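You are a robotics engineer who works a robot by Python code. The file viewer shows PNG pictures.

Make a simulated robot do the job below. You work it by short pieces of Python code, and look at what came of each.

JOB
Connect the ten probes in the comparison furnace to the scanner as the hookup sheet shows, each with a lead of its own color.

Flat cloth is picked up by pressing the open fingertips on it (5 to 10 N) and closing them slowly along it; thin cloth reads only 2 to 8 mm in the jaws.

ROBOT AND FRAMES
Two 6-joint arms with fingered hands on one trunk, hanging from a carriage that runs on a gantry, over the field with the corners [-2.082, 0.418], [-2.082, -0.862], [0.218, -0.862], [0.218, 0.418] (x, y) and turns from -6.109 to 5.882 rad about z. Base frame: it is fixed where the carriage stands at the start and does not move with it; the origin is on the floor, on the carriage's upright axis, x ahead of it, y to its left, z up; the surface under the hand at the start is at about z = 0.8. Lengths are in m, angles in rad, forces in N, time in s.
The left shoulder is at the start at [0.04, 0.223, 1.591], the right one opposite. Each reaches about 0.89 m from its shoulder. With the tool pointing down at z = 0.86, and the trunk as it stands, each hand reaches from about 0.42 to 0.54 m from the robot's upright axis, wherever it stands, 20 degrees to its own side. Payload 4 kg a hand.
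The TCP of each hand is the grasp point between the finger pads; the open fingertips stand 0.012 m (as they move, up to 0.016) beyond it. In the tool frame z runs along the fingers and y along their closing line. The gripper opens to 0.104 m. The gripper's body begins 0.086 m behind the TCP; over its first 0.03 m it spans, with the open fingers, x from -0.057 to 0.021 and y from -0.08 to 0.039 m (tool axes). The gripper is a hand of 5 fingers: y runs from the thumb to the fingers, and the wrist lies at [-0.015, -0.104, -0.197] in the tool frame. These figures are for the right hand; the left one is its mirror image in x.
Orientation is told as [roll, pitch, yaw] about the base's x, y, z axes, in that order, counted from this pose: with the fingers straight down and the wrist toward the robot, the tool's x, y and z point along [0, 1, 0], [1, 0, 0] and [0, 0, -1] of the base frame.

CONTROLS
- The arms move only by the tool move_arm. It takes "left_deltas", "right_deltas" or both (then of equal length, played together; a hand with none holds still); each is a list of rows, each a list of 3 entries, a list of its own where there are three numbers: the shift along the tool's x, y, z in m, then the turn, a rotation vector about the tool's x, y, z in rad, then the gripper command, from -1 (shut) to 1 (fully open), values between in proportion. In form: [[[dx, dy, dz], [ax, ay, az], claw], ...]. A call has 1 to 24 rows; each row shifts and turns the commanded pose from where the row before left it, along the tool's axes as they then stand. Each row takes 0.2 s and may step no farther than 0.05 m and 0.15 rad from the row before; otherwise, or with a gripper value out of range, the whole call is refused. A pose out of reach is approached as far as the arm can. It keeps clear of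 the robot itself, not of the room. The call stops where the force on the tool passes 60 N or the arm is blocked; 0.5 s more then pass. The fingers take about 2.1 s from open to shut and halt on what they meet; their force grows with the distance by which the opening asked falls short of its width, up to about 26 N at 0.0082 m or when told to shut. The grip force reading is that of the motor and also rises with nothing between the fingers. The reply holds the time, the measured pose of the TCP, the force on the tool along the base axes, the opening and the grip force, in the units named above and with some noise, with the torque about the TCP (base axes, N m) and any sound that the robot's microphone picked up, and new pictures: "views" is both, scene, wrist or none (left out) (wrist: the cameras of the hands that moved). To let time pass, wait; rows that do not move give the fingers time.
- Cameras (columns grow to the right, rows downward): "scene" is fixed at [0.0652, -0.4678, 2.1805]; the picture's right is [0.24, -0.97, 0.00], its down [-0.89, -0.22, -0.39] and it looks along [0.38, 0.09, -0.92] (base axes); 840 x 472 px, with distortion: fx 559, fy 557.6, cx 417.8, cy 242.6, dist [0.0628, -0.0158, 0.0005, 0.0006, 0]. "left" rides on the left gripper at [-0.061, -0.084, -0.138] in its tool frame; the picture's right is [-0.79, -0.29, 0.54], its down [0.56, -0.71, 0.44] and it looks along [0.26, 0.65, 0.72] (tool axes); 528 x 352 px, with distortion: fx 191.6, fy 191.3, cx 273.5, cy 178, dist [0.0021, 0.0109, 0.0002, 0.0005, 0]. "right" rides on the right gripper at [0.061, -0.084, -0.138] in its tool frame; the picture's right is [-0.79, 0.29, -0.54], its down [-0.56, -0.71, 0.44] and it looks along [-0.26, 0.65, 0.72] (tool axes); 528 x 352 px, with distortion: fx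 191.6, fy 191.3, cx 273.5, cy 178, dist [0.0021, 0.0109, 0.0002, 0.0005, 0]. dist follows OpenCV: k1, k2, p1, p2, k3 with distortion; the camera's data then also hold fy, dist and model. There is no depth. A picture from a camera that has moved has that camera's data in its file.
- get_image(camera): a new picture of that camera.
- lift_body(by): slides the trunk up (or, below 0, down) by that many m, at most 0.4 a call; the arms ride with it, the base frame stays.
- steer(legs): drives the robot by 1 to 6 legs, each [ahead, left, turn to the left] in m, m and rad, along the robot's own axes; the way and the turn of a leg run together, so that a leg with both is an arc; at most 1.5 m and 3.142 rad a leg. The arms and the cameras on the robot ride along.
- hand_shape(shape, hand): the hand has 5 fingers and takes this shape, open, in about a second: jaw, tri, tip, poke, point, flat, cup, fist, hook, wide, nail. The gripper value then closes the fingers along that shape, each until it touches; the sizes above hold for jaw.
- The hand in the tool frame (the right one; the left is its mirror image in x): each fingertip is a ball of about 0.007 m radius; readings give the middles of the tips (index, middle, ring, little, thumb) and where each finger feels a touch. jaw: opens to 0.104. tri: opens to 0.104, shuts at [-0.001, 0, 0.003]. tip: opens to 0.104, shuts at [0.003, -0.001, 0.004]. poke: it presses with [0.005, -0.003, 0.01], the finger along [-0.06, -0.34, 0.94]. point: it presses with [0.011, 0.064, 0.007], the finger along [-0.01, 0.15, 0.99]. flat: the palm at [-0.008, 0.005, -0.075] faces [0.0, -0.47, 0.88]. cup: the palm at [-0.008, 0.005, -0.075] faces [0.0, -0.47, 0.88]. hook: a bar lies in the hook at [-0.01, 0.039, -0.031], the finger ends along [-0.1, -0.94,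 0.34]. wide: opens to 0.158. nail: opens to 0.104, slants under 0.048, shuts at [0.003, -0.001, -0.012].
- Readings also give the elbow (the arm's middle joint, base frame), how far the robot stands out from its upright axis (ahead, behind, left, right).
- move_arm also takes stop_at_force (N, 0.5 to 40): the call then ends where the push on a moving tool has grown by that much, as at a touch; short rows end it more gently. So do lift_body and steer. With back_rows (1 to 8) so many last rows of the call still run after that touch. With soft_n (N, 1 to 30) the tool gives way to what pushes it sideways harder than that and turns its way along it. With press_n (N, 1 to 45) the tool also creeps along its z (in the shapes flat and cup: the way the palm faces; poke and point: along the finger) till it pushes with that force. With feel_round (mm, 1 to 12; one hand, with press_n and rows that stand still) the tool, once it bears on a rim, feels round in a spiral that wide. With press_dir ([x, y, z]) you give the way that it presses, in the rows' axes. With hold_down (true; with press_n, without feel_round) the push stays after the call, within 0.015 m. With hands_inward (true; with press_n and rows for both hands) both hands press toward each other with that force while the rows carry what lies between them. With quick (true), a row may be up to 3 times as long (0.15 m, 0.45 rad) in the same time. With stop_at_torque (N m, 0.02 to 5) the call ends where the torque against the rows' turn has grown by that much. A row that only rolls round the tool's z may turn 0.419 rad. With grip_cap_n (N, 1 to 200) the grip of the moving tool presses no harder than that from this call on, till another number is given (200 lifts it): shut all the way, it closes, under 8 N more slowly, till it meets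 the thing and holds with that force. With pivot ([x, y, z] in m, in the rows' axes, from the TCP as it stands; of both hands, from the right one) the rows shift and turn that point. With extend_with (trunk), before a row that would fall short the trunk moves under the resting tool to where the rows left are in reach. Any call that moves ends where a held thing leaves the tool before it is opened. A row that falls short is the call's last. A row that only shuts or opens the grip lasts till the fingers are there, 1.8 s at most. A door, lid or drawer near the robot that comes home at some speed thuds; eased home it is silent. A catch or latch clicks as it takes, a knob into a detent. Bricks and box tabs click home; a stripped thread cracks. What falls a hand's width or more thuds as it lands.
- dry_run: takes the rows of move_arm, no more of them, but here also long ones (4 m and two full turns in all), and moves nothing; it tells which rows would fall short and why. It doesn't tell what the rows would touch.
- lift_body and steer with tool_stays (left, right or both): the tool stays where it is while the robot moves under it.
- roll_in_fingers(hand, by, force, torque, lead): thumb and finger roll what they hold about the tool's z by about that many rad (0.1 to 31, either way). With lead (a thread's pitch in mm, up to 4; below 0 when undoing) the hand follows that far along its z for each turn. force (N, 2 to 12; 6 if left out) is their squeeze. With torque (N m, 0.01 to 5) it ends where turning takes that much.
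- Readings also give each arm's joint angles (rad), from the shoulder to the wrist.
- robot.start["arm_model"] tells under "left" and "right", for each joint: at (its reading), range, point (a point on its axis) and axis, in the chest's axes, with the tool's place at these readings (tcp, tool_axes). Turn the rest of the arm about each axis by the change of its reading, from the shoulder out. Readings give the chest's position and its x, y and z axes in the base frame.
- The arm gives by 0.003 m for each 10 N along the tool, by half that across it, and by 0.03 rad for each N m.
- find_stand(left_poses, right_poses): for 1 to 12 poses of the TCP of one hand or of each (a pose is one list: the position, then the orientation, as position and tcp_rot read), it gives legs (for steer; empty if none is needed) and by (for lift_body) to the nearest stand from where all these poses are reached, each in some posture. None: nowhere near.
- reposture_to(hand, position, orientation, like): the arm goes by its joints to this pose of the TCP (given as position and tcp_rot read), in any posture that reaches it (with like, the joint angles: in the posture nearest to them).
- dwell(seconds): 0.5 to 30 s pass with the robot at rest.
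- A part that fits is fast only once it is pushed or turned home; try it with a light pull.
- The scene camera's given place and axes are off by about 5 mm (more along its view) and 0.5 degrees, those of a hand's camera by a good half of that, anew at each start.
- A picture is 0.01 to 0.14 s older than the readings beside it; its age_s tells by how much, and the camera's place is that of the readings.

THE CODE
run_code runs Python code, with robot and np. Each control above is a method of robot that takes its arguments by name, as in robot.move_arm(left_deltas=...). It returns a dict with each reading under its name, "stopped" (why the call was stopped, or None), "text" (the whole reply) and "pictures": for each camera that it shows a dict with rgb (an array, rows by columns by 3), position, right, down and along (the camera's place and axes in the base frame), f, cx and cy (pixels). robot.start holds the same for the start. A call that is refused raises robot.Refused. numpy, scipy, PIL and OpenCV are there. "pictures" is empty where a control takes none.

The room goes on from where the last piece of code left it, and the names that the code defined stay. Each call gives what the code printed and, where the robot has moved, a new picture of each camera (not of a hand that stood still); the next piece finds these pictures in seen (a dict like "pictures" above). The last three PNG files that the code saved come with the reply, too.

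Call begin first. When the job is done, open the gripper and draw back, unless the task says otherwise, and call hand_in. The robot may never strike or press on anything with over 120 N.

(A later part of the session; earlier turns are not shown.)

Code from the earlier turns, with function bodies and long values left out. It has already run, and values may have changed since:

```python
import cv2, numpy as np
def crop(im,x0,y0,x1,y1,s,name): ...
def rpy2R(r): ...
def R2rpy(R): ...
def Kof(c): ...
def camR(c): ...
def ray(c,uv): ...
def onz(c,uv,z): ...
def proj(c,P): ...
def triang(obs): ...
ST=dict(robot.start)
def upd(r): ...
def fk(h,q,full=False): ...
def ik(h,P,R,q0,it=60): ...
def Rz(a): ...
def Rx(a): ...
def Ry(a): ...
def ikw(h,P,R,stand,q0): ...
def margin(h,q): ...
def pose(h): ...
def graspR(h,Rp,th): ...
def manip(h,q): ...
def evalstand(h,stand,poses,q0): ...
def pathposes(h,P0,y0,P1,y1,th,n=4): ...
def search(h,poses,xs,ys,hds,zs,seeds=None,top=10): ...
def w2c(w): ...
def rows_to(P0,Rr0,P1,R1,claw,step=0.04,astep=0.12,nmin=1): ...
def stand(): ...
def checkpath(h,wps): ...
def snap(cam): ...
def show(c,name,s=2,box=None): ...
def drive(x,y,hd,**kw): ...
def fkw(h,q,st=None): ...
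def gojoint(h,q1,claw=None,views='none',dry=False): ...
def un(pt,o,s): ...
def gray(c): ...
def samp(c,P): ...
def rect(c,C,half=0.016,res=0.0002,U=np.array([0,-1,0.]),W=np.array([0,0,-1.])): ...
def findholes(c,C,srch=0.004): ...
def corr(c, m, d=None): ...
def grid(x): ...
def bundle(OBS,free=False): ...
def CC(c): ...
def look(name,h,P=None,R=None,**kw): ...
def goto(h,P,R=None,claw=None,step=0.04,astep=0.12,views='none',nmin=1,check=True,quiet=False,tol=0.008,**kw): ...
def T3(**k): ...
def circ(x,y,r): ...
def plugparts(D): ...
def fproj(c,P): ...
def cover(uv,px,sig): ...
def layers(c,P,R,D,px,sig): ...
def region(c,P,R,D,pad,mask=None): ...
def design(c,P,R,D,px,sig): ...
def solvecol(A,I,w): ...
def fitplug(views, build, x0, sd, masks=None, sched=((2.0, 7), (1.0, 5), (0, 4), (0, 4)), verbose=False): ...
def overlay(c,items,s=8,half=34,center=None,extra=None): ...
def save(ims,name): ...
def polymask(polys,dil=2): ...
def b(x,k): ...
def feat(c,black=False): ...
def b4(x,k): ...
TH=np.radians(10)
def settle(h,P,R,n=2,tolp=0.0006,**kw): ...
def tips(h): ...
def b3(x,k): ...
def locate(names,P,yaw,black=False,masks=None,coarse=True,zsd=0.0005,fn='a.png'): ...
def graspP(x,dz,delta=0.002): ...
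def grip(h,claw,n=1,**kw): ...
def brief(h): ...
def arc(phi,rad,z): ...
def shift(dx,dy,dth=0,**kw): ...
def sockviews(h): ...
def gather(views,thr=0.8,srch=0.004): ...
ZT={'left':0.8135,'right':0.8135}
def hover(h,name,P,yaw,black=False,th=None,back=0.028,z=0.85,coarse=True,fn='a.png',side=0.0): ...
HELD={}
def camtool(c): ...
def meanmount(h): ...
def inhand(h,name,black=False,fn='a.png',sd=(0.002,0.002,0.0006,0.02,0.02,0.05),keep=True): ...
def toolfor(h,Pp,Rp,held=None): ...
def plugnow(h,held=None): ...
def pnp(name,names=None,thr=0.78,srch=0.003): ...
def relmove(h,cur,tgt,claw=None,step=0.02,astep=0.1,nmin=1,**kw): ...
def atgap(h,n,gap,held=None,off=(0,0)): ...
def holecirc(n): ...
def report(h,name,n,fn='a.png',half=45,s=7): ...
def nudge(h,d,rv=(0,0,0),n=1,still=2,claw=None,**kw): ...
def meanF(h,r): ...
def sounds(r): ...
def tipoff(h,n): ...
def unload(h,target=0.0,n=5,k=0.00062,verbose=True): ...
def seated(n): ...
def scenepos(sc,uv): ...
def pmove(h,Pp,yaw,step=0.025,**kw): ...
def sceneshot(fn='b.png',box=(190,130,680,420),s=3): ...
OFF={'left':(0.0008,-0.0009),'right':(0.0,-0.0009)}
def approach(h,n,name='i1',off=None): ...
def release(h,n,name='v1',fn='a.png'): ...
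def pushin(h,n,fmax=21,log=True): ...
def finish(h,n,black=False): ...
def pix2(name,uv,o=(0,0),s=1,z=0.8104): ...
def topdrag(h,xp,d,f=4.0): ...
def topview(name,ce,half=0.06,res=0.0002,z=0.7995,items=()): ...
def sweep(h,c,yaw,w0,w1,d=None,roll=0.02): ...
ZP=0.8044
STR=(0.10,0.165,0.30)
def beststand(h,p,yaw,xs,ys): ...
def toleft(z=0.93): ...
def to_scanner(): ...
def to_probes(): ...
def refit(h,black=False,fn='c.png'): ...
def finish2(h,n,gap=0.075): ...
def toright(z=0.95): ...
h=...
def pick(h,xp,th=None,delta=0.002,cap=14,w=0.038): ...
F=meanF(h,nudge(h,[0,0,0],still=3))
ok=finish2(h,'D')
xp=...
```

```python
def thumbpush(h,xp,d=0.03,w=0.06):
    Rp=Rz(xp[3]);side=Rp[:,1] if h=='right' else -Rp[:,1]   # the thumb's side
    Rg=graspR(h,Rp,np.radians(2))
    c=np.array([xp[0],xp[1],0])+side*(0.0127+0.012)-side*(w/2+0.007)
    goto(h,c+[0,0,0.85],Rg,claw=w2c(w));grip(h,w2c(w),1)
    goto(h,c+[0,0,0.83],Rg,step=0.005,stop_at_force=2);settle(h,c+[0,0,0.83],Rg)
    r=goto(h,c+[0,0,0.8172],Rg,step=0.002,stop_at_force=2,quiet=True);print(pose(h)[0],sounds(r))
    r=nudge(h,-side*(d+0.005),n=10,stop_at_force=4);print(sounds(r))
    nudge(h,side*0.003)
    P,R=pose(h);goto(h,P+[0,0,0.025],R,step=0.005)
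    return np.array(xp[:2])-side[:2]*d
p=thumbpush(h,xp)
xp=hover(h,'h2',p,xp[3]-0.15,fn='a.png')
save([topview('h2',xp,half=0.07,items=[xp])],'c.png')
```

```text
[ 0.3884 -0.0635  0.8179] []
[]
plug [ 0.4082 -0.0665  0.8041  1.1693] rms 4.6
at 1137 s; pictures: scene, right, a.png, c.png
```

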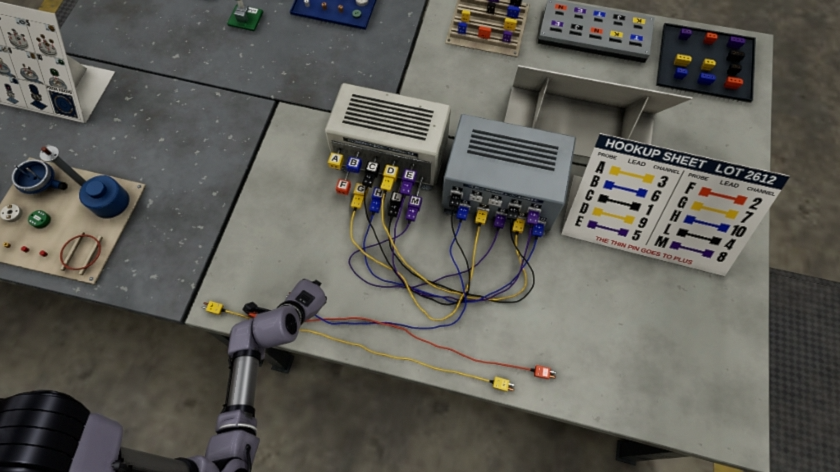

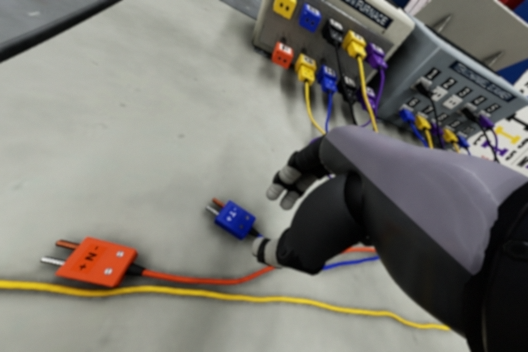

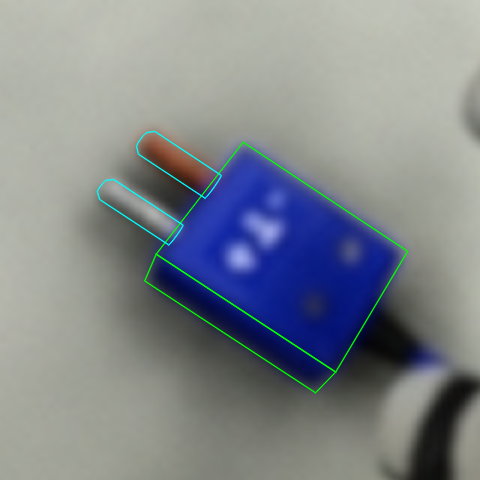

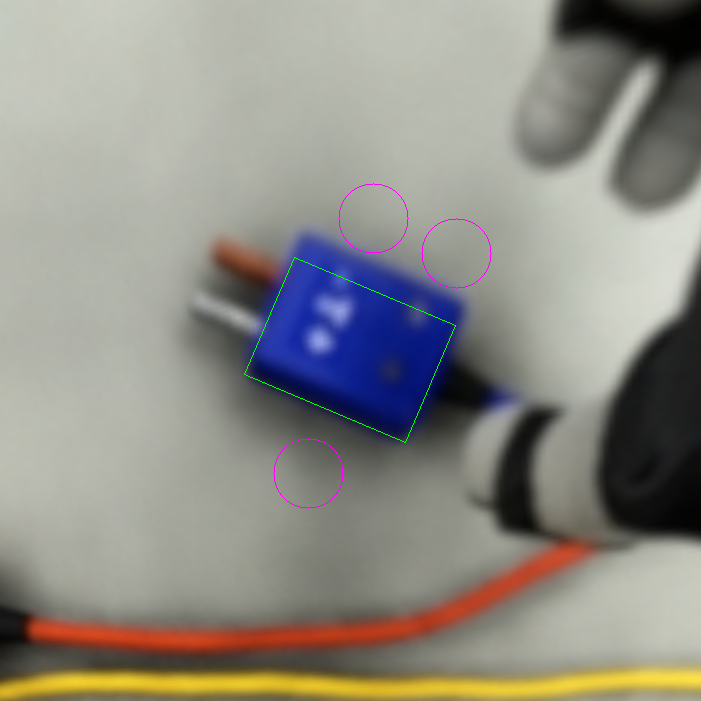

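```python
def place(h,P,yaw):
    pmove(h,[P[0],P[1],0.818],yaw,step=0.015)
    r=goto(h,*toolfor(h,[P[0],P[1],0.799],Rz(yaw)),step=0.002,stop_at_force=2,quiet=True);print(pose(h)[0])
    grip(h,w2c(0.038),2);Pp,R=pose(h);goto(h,Pp+[0,0,0.04],R,step=0.01)
pick(h,xp)
pmove(h,[0.45,-0.05,0.85],1.2,step=0.015)
pmove(h,[0.51,-0.03,0.85],1.25,step=0.015)
place(h,(0.51,-0.03),1.25)
goto(h,[0.45,0.0,0.89],graspR(h,Rz(1.5),TH))
sc=sceneshot('b.png')
xr=hover(h,'h2',(0.355,0.025),1.45,fn='a.png')
save([topview('h2',xr,half=0.07,items=[xr])],'c.png')
```

```text
touch z 0.8135 ['right_touch: [-, [-0.014, 0.0242, 0.0117], -, -, -]']
right pos [0.4071, -0.068, 0.8122] rot [0.084, 0.003, -0.402] F [-0.1, -0.2, 0.3] T [0.02, -0.01, 0.02] w 0.021 gf 14.4
  tips [[0.0065, 0.0164, 0.0042], [-0.0108, 0.0167, 0.0033], [-0.0001, -0.0191, 0.0029]] ['right_mean force: [0.03, 0.05, 1.47]', 'right_touch: [[0.0066, 0.0122, 0.0041], [-0.0098, 0.011, 0.004], -, -, [0.0003, -0.0138, 0.0032]]']
[ 0.5099 -0.0307  0.8132]
plug [0.3561 0.0246 0.8044 1.4326] rms 6.3
at 1160 s; pictures: scene, right, b.png, a.png, c.png
```

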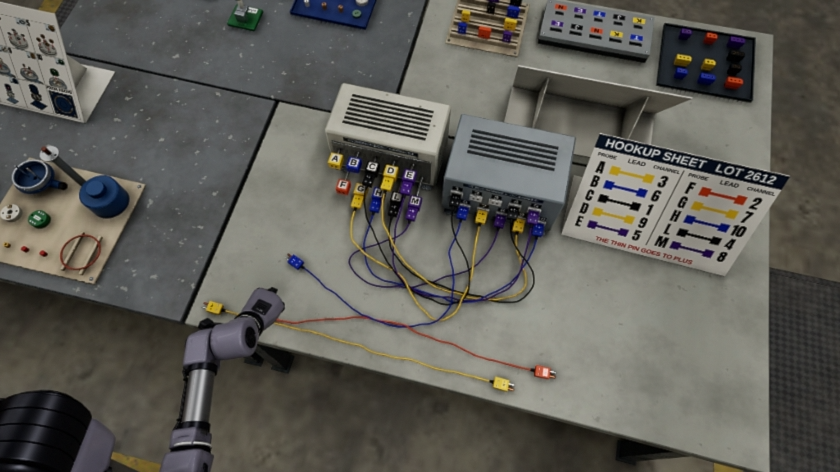

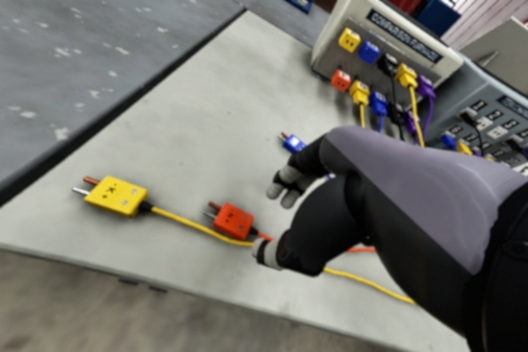

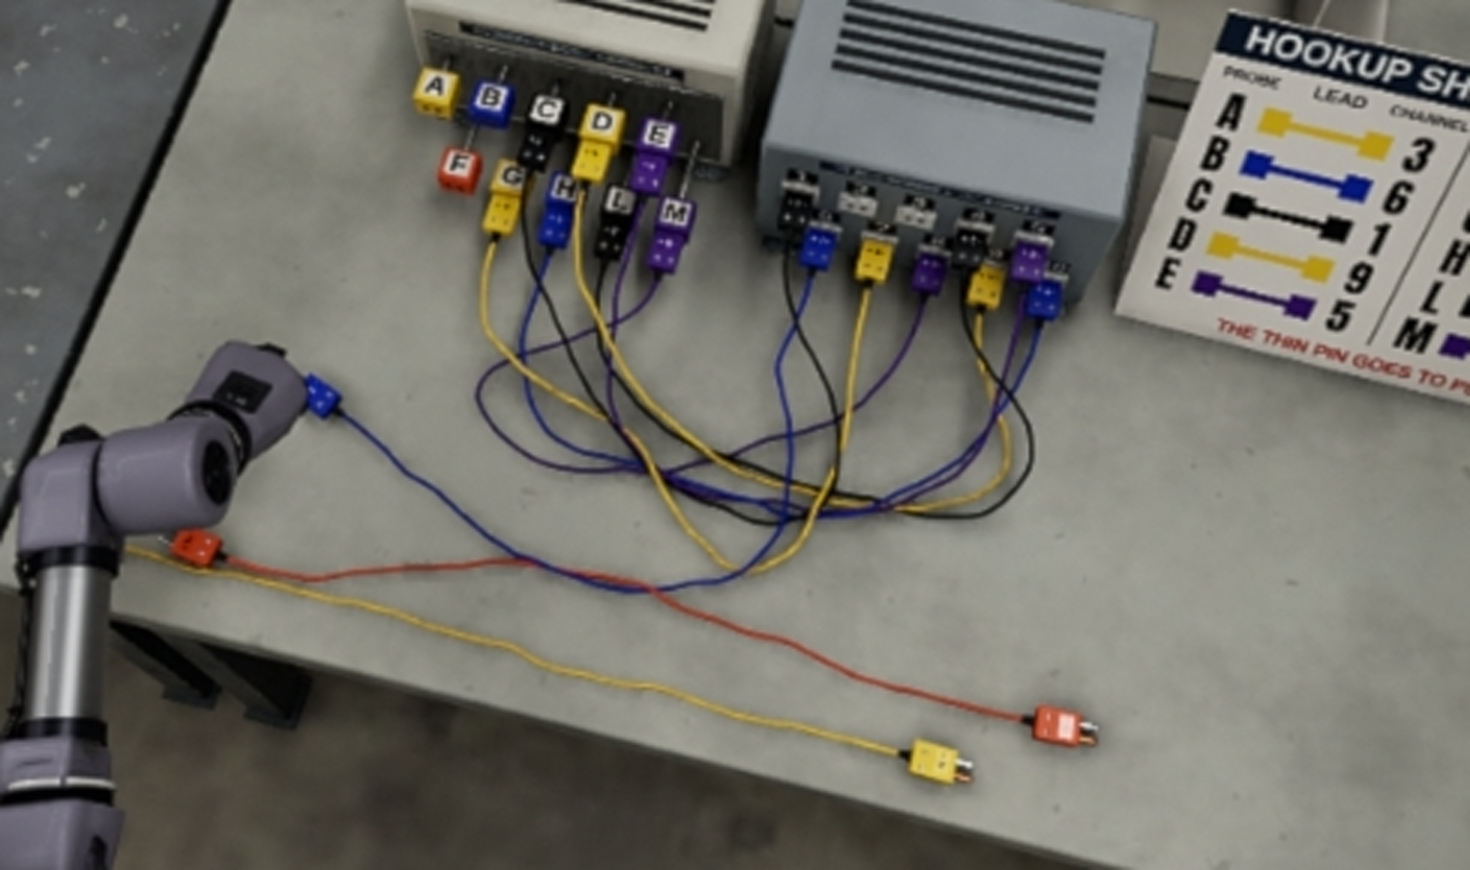

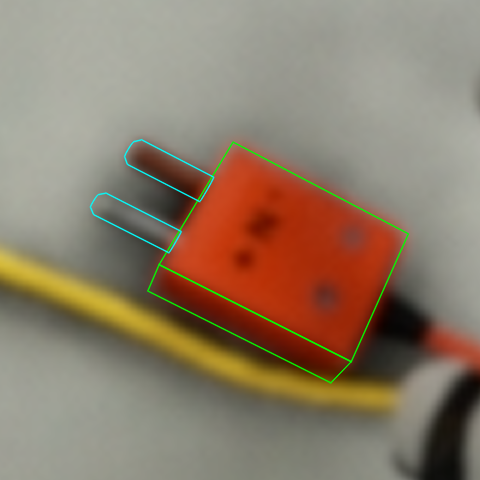

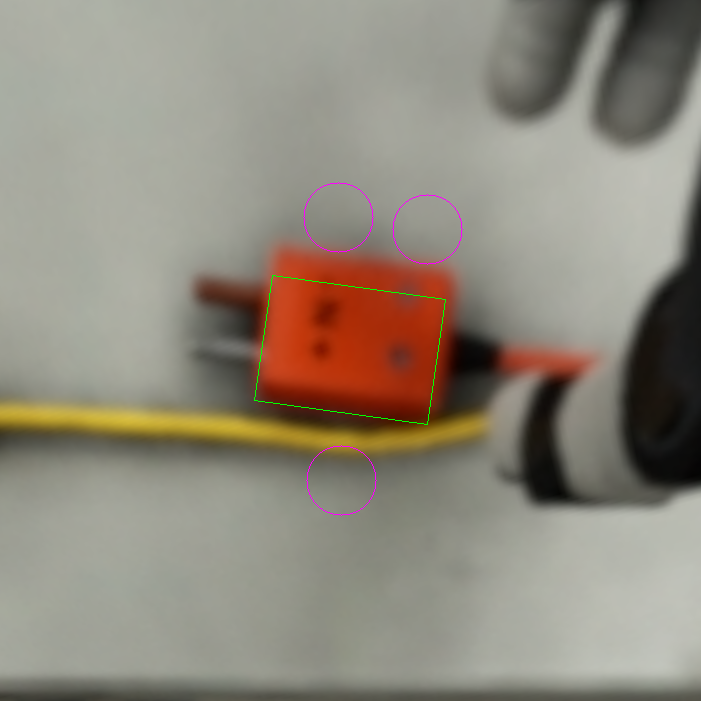

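```python
p=thumbpush(h,xr)
xr=hover(h,'h2',p,xr[3]-0.15,fn='a.png')
pick(h,xr)
pmove(h,[0.39,0.0,0.88],1.3)
refit(h)
pmove(h,[0.40,-0.09,0.93],0.7)
print(drive(*STR),pose(h)[0])
pmove(h,[0.62,-0.095,0.89],0.0);F=meanF(h,nudge(h,[0,0,0],still=3));print(F)
sc=sceneshot('b.png')
```

```text
[0.3685 0.0222 0.8185] []
[]
plug [0.3855 0.0301 0.8042 1.5453] rms 5.3
touch z 0.8123 ['right_touch: [-, [-0.014, 0.024, 0.0127], -, -, -]']
right pos [0.3851, 0.028, 0.8112] rot [0.085, -0.004, -0.029] F [0.0, -0.3, 1.8] T [0.02, 0.0, 0.01] w 0.0207 gf 14.6
  tips [[0.0069, 0.0158, 0.0034], [-0.0094, 0.016, 0.0025], [-0.0005, -0.019, 0.0036]] ['right_mean force: [0.76, 0.18, 2.39]', 'right_touch: [[0.0066, 0.0109, 0.0032], [-0.0108, 0.0112, 0.0054], -, -, [-0.0004, -0.0141, 0.0028]]']
inhand d(mm,mrad) [ -0.2   0.4  -0.5  -2.9  16.2 -25.7] sd [ 0.2  0.4  0.6 18.7 15.8 12.5] rms 4.0
[0.0973, 0.1654, 0.298] [ 0.5925 -0.1256  0.9368]
[-0.02 -0.31 -0.36]
at 1193 s; pictures: scene, right, left, a.png, c.png, b.png
```

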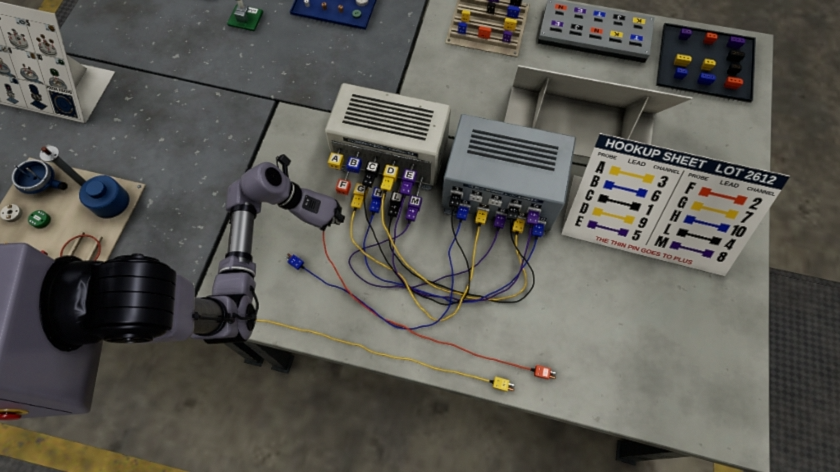

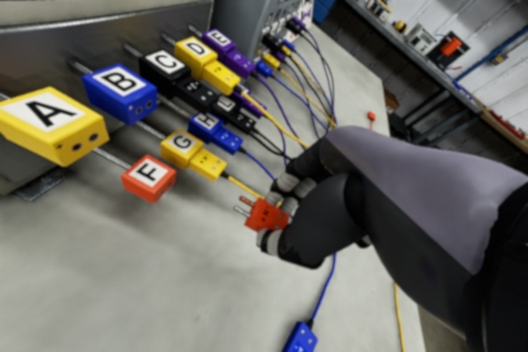

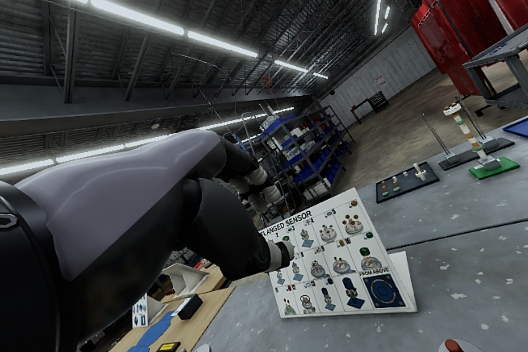

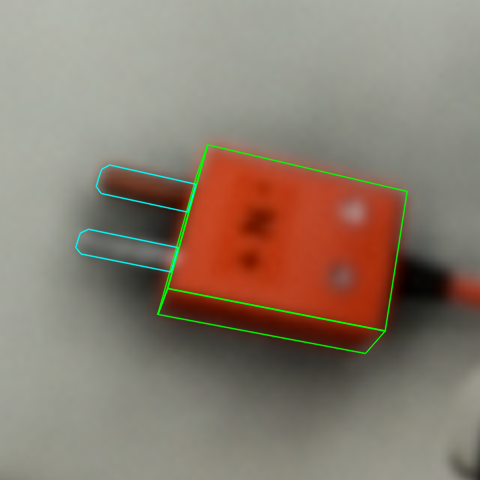

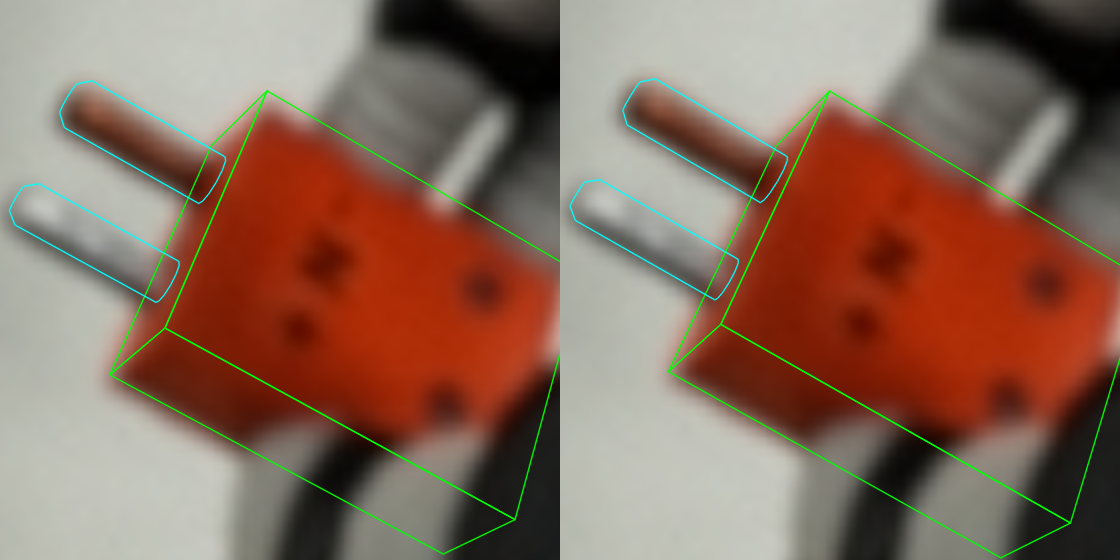

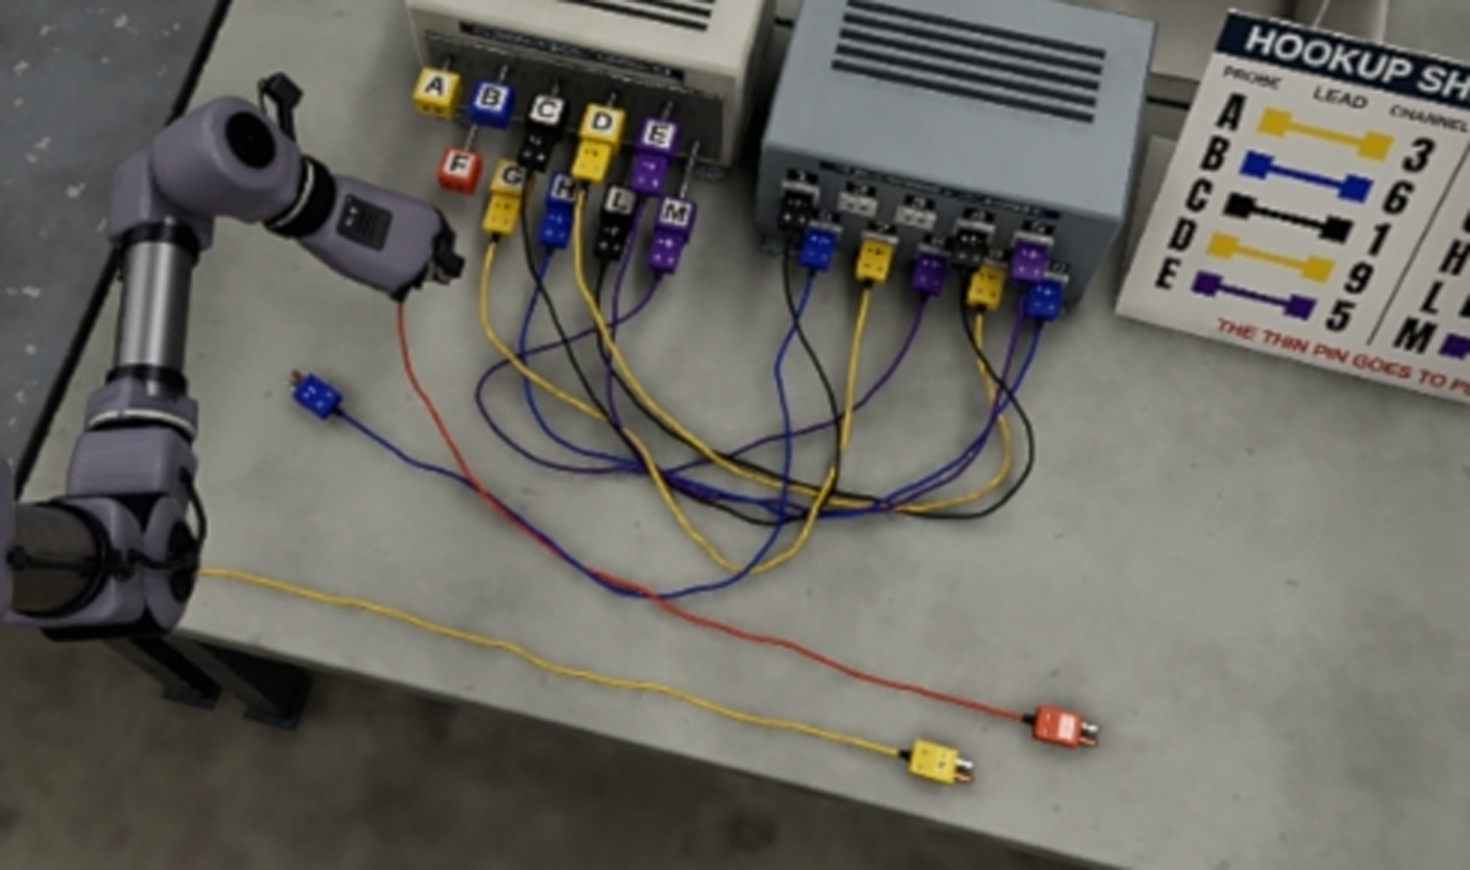

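```python
ok=finish2(h,'F',0.065)
if ok:
    toleft(0.93)
    print(drive(0.02,0.18,0.3))
    sc=sceneshot('b.png')
    xp=hover(h,'h2',(0.511,-0.03),1.25,fn='c.png')
```

```text
pnp ['A', 'B', 'F'] [ 0.2 -0.2 -0.  -0.2 -0.3 -0.1] res 0.19
tip-socket mm [-65.9  -0.1  -0.4] rot mrad [ 5.  0. -3.] reading-pnp [-0.6  0.3 -0.4]
pnp ['A', 'B'] [ 0.   0.3 -0.4  0.1  0.1  0.5] res 0.12
tip-socket mm [-45.   -1.5  -1.3] rot mrad [ 0. -1.  1.] reading-pnp [-0.3  0.3  0.4]
at gap [-2.3 -1.5  0.5]
[-2.2 -0.3 -1.1] [ 0.3 -0.  -0.5] 
[ 0.2 -1.3 -0.1] [-0.4 -0.  -0.5] 
[ 0.6 -0.7  0.2] [-2.4 -0.  -0.4] 
[ 0.2 -1.7 -1.3] [-5.1 -0.5  0.2] 
feel [ 9.1 -2.3 -0.8] [-4.29  0.56 -0.02] ['the right tool went since the first touch: [0.0089, -0.0002, -0.0006]', 'stopped in row 4 (right hand): it sank and bears again, or is held from two sides; the commanded pose is now the measured one']
[ 9.2 -1.8 -1.3] [-5.6  1.1  0.6] 
[ 9.4 -2.1 -1.7] [-8.6  1.1  2. ] 
[11.  -1.5 -2.8] [-9.7  0.9  1.3] 
[11.4 -2.  -2.6] [-12.    0.9   2.5] 
[14.2 -2.2 -1.3] [-10.3   0.5   1.6] ['heard: snap']
[15.5 -1.6 -1.4] [-11.4   0.6   2. ] 
[15.6 -1.6 -1.7] [-14.2   1.3   2.2] 
seated True
rest [14.  -2.2 -2. ] pull [ 4.67 -0.41 -1.93] [13.9 -2.1 -1.8] []
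pnp ['A', 'B'] [-0.3 -0.  -0.3  0.1  0.5 -0.2] res 0.05
[0.017, 0.1795, 0.301]
plug [ 0.5113 -0.0273  0.8039  1.514 ] rms 4.9
at 1238 s; pictures: scene, right, left, a.png, b.png, c.png
```

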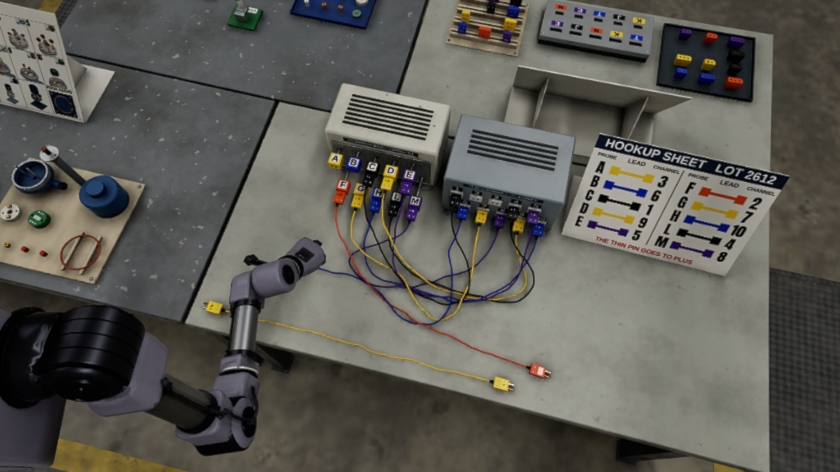

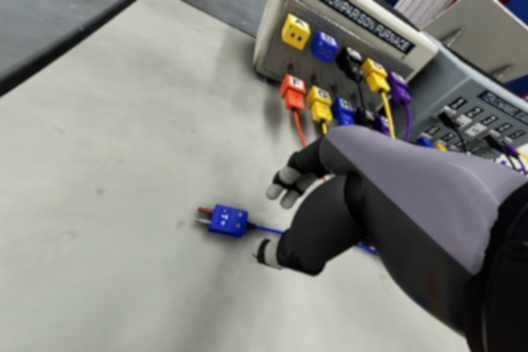

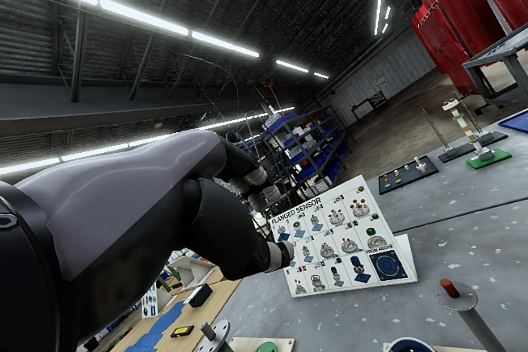

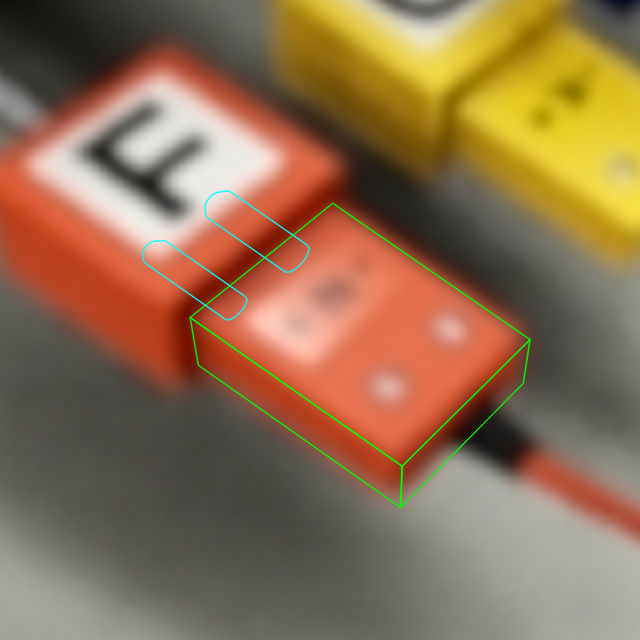

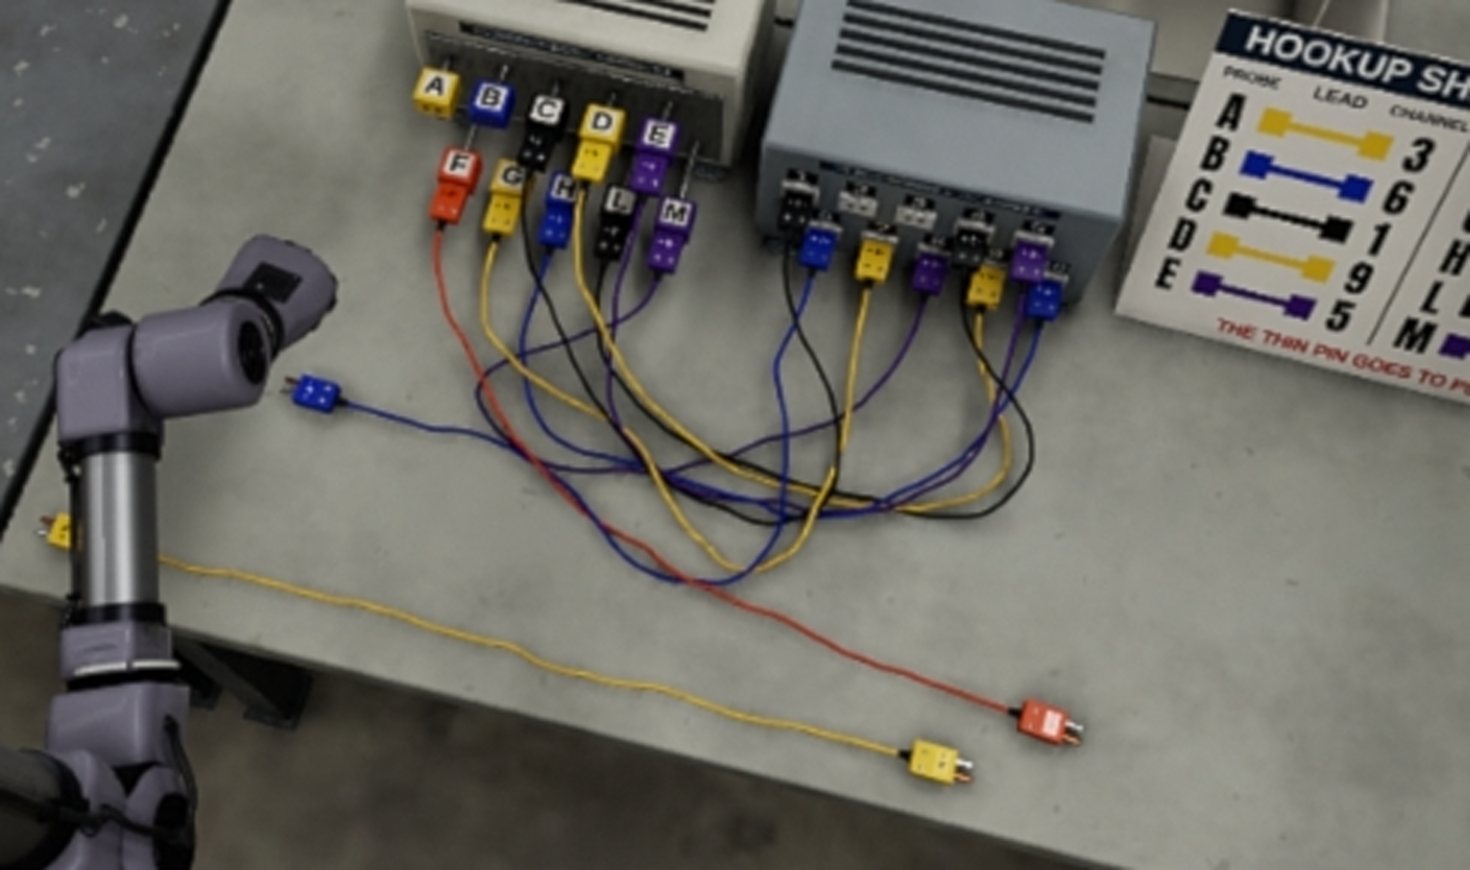

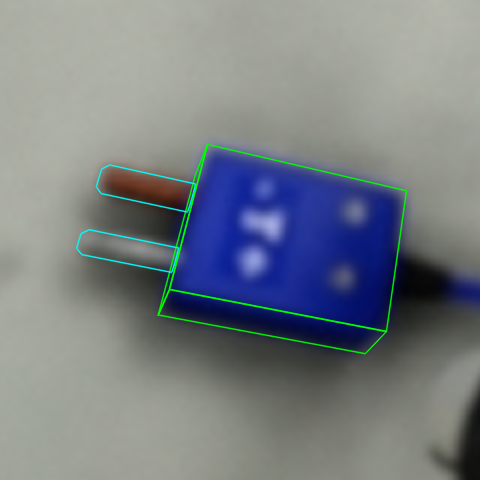

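```python
OFF['right']=(-0.0014,-0.0013)
pick(h,xp)
pmove(h,[0.52,-0.04,0.87],1.4)
refit(h)
pmove(h,[0.53,-0.10,0.92],0.7)
print(drive(*STR))
pmove(h,[0.64,-0.119,0.92],0.0);F=meanF(h,nudge(h,[0,0,0],still=3));print(F)
assert np.linalg.norm(F)<1.5
ok=finish2(h,'B')
if ok:
    toleft(0.95)
    print(drive(-0.12,0.315,0.3))
    xp=hover(h,'h2',(0.344,0.13),1.5,fn='b.png')
```

```text
touch z 0.8134 ['right_touch: [-, [-0.0138, 0.0241, 0.0124], -, -, -]']
right pos [0.5114, -0.0298, 0.8114] rot [0.085, 0.004, -0.057] F [0.5, 0.3, 2.2] T [0.01, -0.03, -0.02] w 0.021 gf 14.3
  tips [[0.0069, 0.0166, 0.0041], [-0.0101, 0.0155, 0.0026], [-0.0001, -0.019, 0.0032]] ['right_mean force: [0.47, 0.19, 2.1]', 'right_touch: [[0.0071, 0.0111, 0.0039], [-0.0106, 0.0117, 0.0035], -, -, [0.0007, -0.0131, 0.003]]']
inhand d(mm,mrad) [-0.8  0.  -0.3 -4.8 18.4  6.7] sd [ 0.3  0.4  0.6 19.3 17.4 16.3] rms 5.1
[0.1045, 0.1693, 0.3]
[0.07 0.25 0.09]
pnp ['A'] [ 0.2 -0.3  0.1 -0.3 -0.2 -0.1] res 0.05
tip-socket mm [-74.2   1.1   1.2] rot mrad [ 6. -2.  0.] reading-pnp [-0.3  0.3 -0.8]
pnp: no holes
tip-socket mm [-44.6  -3.4  -1.3] rot mrad [-1. -4.  1.] reading-pnp [-0.  -0.2  0.2]
at gap [-3.2 -1.2 -1.4]
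[-3.5 -0.6 -1.8] [-0.2 -0.4 -0.3] 
[-0.9 -1.  -1.2] [-0.1 -0.2 -0.4] 
[ 1.   0.9 -0.4] [-0.6 -0.7 -0.7] 
[ 2.1  0.  -1.5] [-2.1 -1.1 -0.4] 
[ 5.2 -0.8 -1.7] [-3.1 -2.   0.1] 
[ 4.4 -0.9 -1.4] [-3.7 -1.6 -0.1] 
[ 6.  -0.4 -3.3] [-5.  -1.9  0.7] 
[ 8.  -2.1 -1.8] [-6.5  0.1  1.4] 
[10.8 -0.9 -2. ] [-7.9  0.4  2.2] 
[12.  -1.1 -2. ] [-8.8 -0.2  1.4] 
[12.  -2.4 -1.8] [-10.5  -0.1   2.4] 
[13.1 -2.2 -2.5] [-12.8   0.8   2.9] 
[14.5 -0.7 -1.2] [-9.9 -1.1 -0.7] ['heard: snap']
[16.4 -1.3 -0.5] [-12.1   0.   -0. ] 
[16.7 -1.5 -0.8] [-15.4   1.1   2.5] 
seated True
rest [14.7 -0.8 -1.9] pull [ 4.05  0.78 -1.06] [14.5 -0.8 -1.7] []
pnp ['A'] [ 0.  -0.2  0.  -0.2 -0.1 -0.1] res 0.03
[-0.1165, 0.3135, 0.302]
plug [0.343  0.1262 0.8044 1.5569] rms 4.3
at 1300 s; pictures: scene, right, left, c.png, a.png, b.png
```

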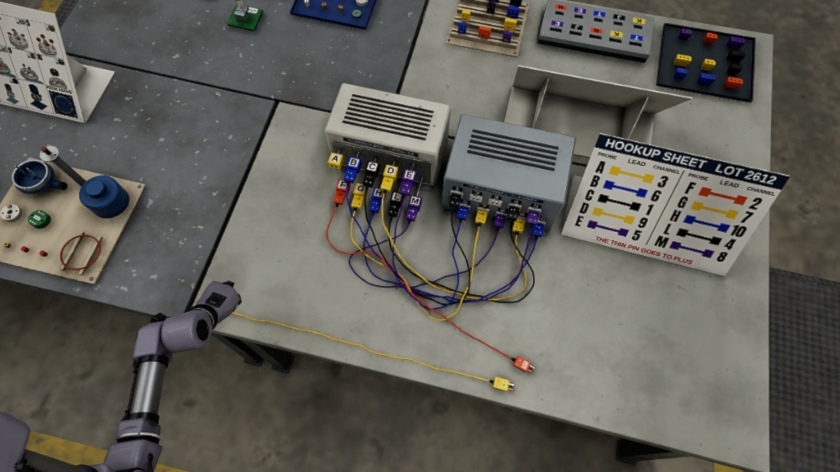

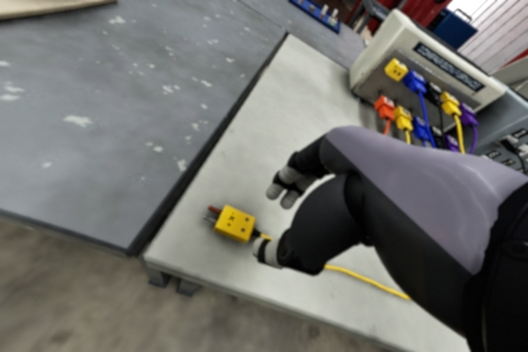

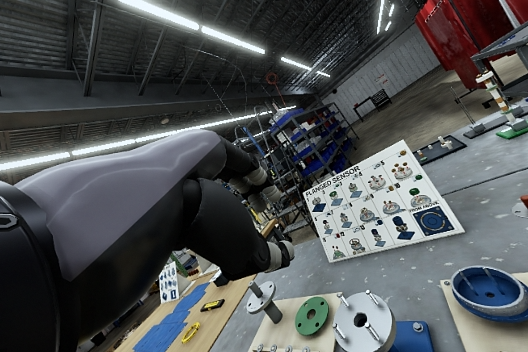

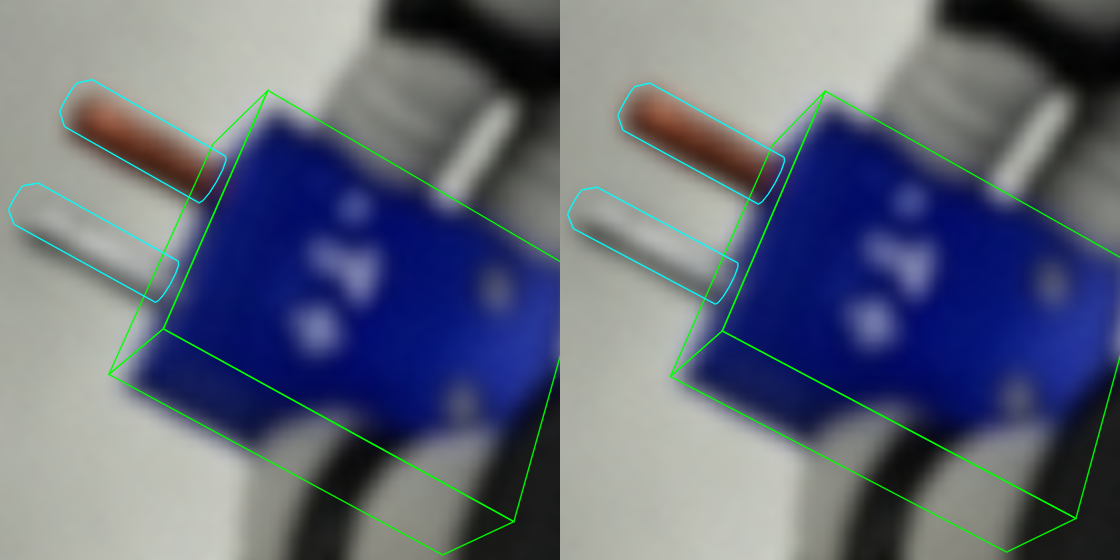

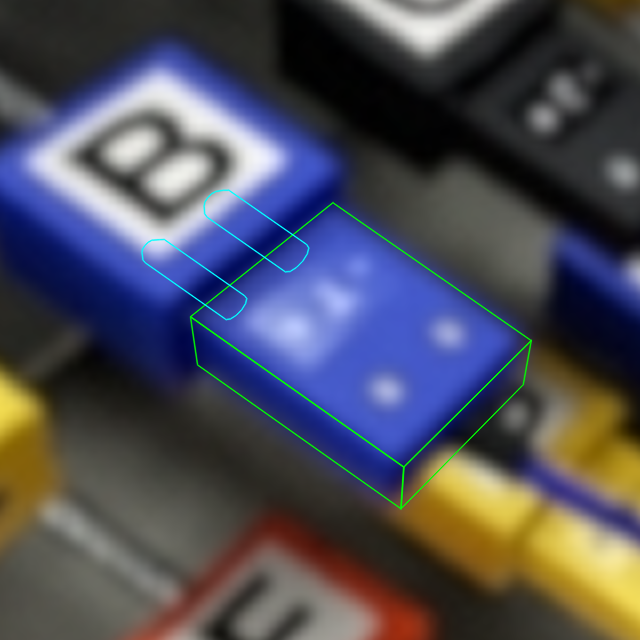

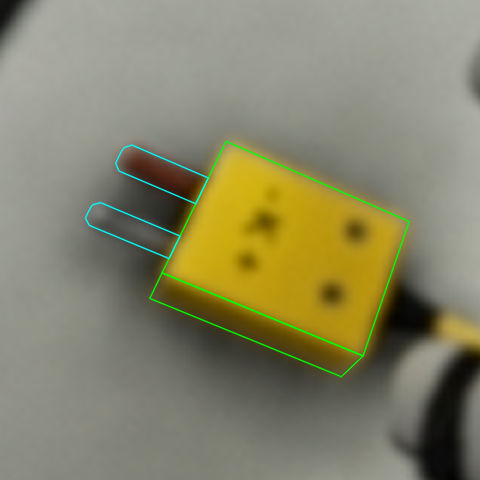

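```python
pick(h,xp)
pmove(h,[0.365,0.115,0.87],1.45)
refit(h)
pmove(h,[0.39,0.105,0.90],1.2)
print(drive(0.02,0.28,0.3),pose(h)[0])
print(drive(0.10,0.22,0.3),pose(h)[0])
pmove(h,[0.62,-0.02,0.92],0.5)
print(drive(*STR),pose(h)[0])
pmove(h,[0.64,-0.069,0.92],0.0);F=meanF(h,nudge(h,[0,0,0],still=3));print(F)
assert np.linalg.norm(F)<1.5
ok=finish2(h,'A')
if ok:
    to_scanner();h='left'
    sc=sceneshot('b.png')
```

```text
touch z 0.8135 ['right_touch: [-, [-0.0144, 0.0239, 0.0112], -, -, -]']
right pos [0.3446, 0.1249, 0.8114] rot [0.089, -0.001, -0.016] F [-0.3, -0.2, 0.7] T [-0.02, -0.04, -0.02] w 0.0196 gf 13.8
  tips [[0.0069, 0.0151, 0.0047], [-0.0099, 0.0153, 0.0027], [-0.0016, -0.0199, 0.003]] ['right_mean force: [0.71, 0.05, 2.15]', 'right_touch: [[0.0073, 0.0117, 0.004], [-0.0099, 0.0102, 0.0036], -, -, [-0.0014, -0.0145, 0.0028]]']
inhand d(mm,mrad) [  0.7  -0.8  -0.3  -3.9  14.4 -12.5] sd [ 0.3  0.4  0.6 18.9 17.4 16.5] rms 3.7
[0.0192, 0.2768, 0.296] [0.5227 0.0678 0.9092]
[0.1013, 0.2236, 0.3] [0.6035 0.0116 0.9086]
[0.0969, 0.1631, 0.299] [ 0.6173 -0.0794  0.9289]
[ 0.   -0.17 -0.18]
pnp ['A'] [-0.2  0.4 -0.3  0.5  0.3  0. ] res 0.1
tip-socket mm [-75.2  -0.1   0.7] rot mrad [-1.  1.  3.] reading-pnp [ 0.7 -0.4  0. ]
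pnp: no holes
tip-socket mm [-43.9  -2.1  -1.2] rot mrad [-1. -0. -8.] reading-pnp [-0.3 -0.8  0.6]
at gap [-4.1 -3.  -1.2]
[-2.2 -2.7 -1.9] [-0.1 -0.1 -0.4] 
[-0.6 -2.1 -2. ] [-0.2  0.3  0. ] 
[ 0.8 -2.1 -2.2] [ 0.1 -0.4 -0.5] 
[ 3.3 -0.8 -1.5] [-0.3 -0.3 -0.4] 
[ 3.9 -2.4 -1. ] [-2.4 -0.2 -0. ] 
[ 5.8 -1.7 -1.8] [-5.4  0.4  0.9] 
[ 6.2 -1.8 -1.9] [-7.6  1.1  1.7] 
[ 9.2 -2.3 -1.6] [-6.9  1.4  2.2] 
[10.3 -2.4 -1.4] [-7.3  1.   2.9] 
[10.9 -1.5 -0.6] [-9.2  0.5  3. ] 
[12.4 -0.9 -1.4] [-10.8  -0.4   1.9] 
[11.9 -2.5 -1.5] [-13.4   0.3   3.2] 
[16.  -1.6 -0.7] [-10.7   0.4   0.8] ['heard: snap']
[16.4 -1.6 -0.9] [-13.8  -0.1   1.8] 
[16.  -1.5 -1.4] [-16.4   0.3   2.4] 
seated True
rest [15.2 -1.5 -1.1] pull [3.87 0.   0.64] [15.  -1.4 -1.2] []
pnp: no holes
[-0.1028, -0.856, -0.562] [ 0.4793 -0.7203  0.9306]
at 1378 s; pictures: scene, right, left, c.png, a.png, b.png
```

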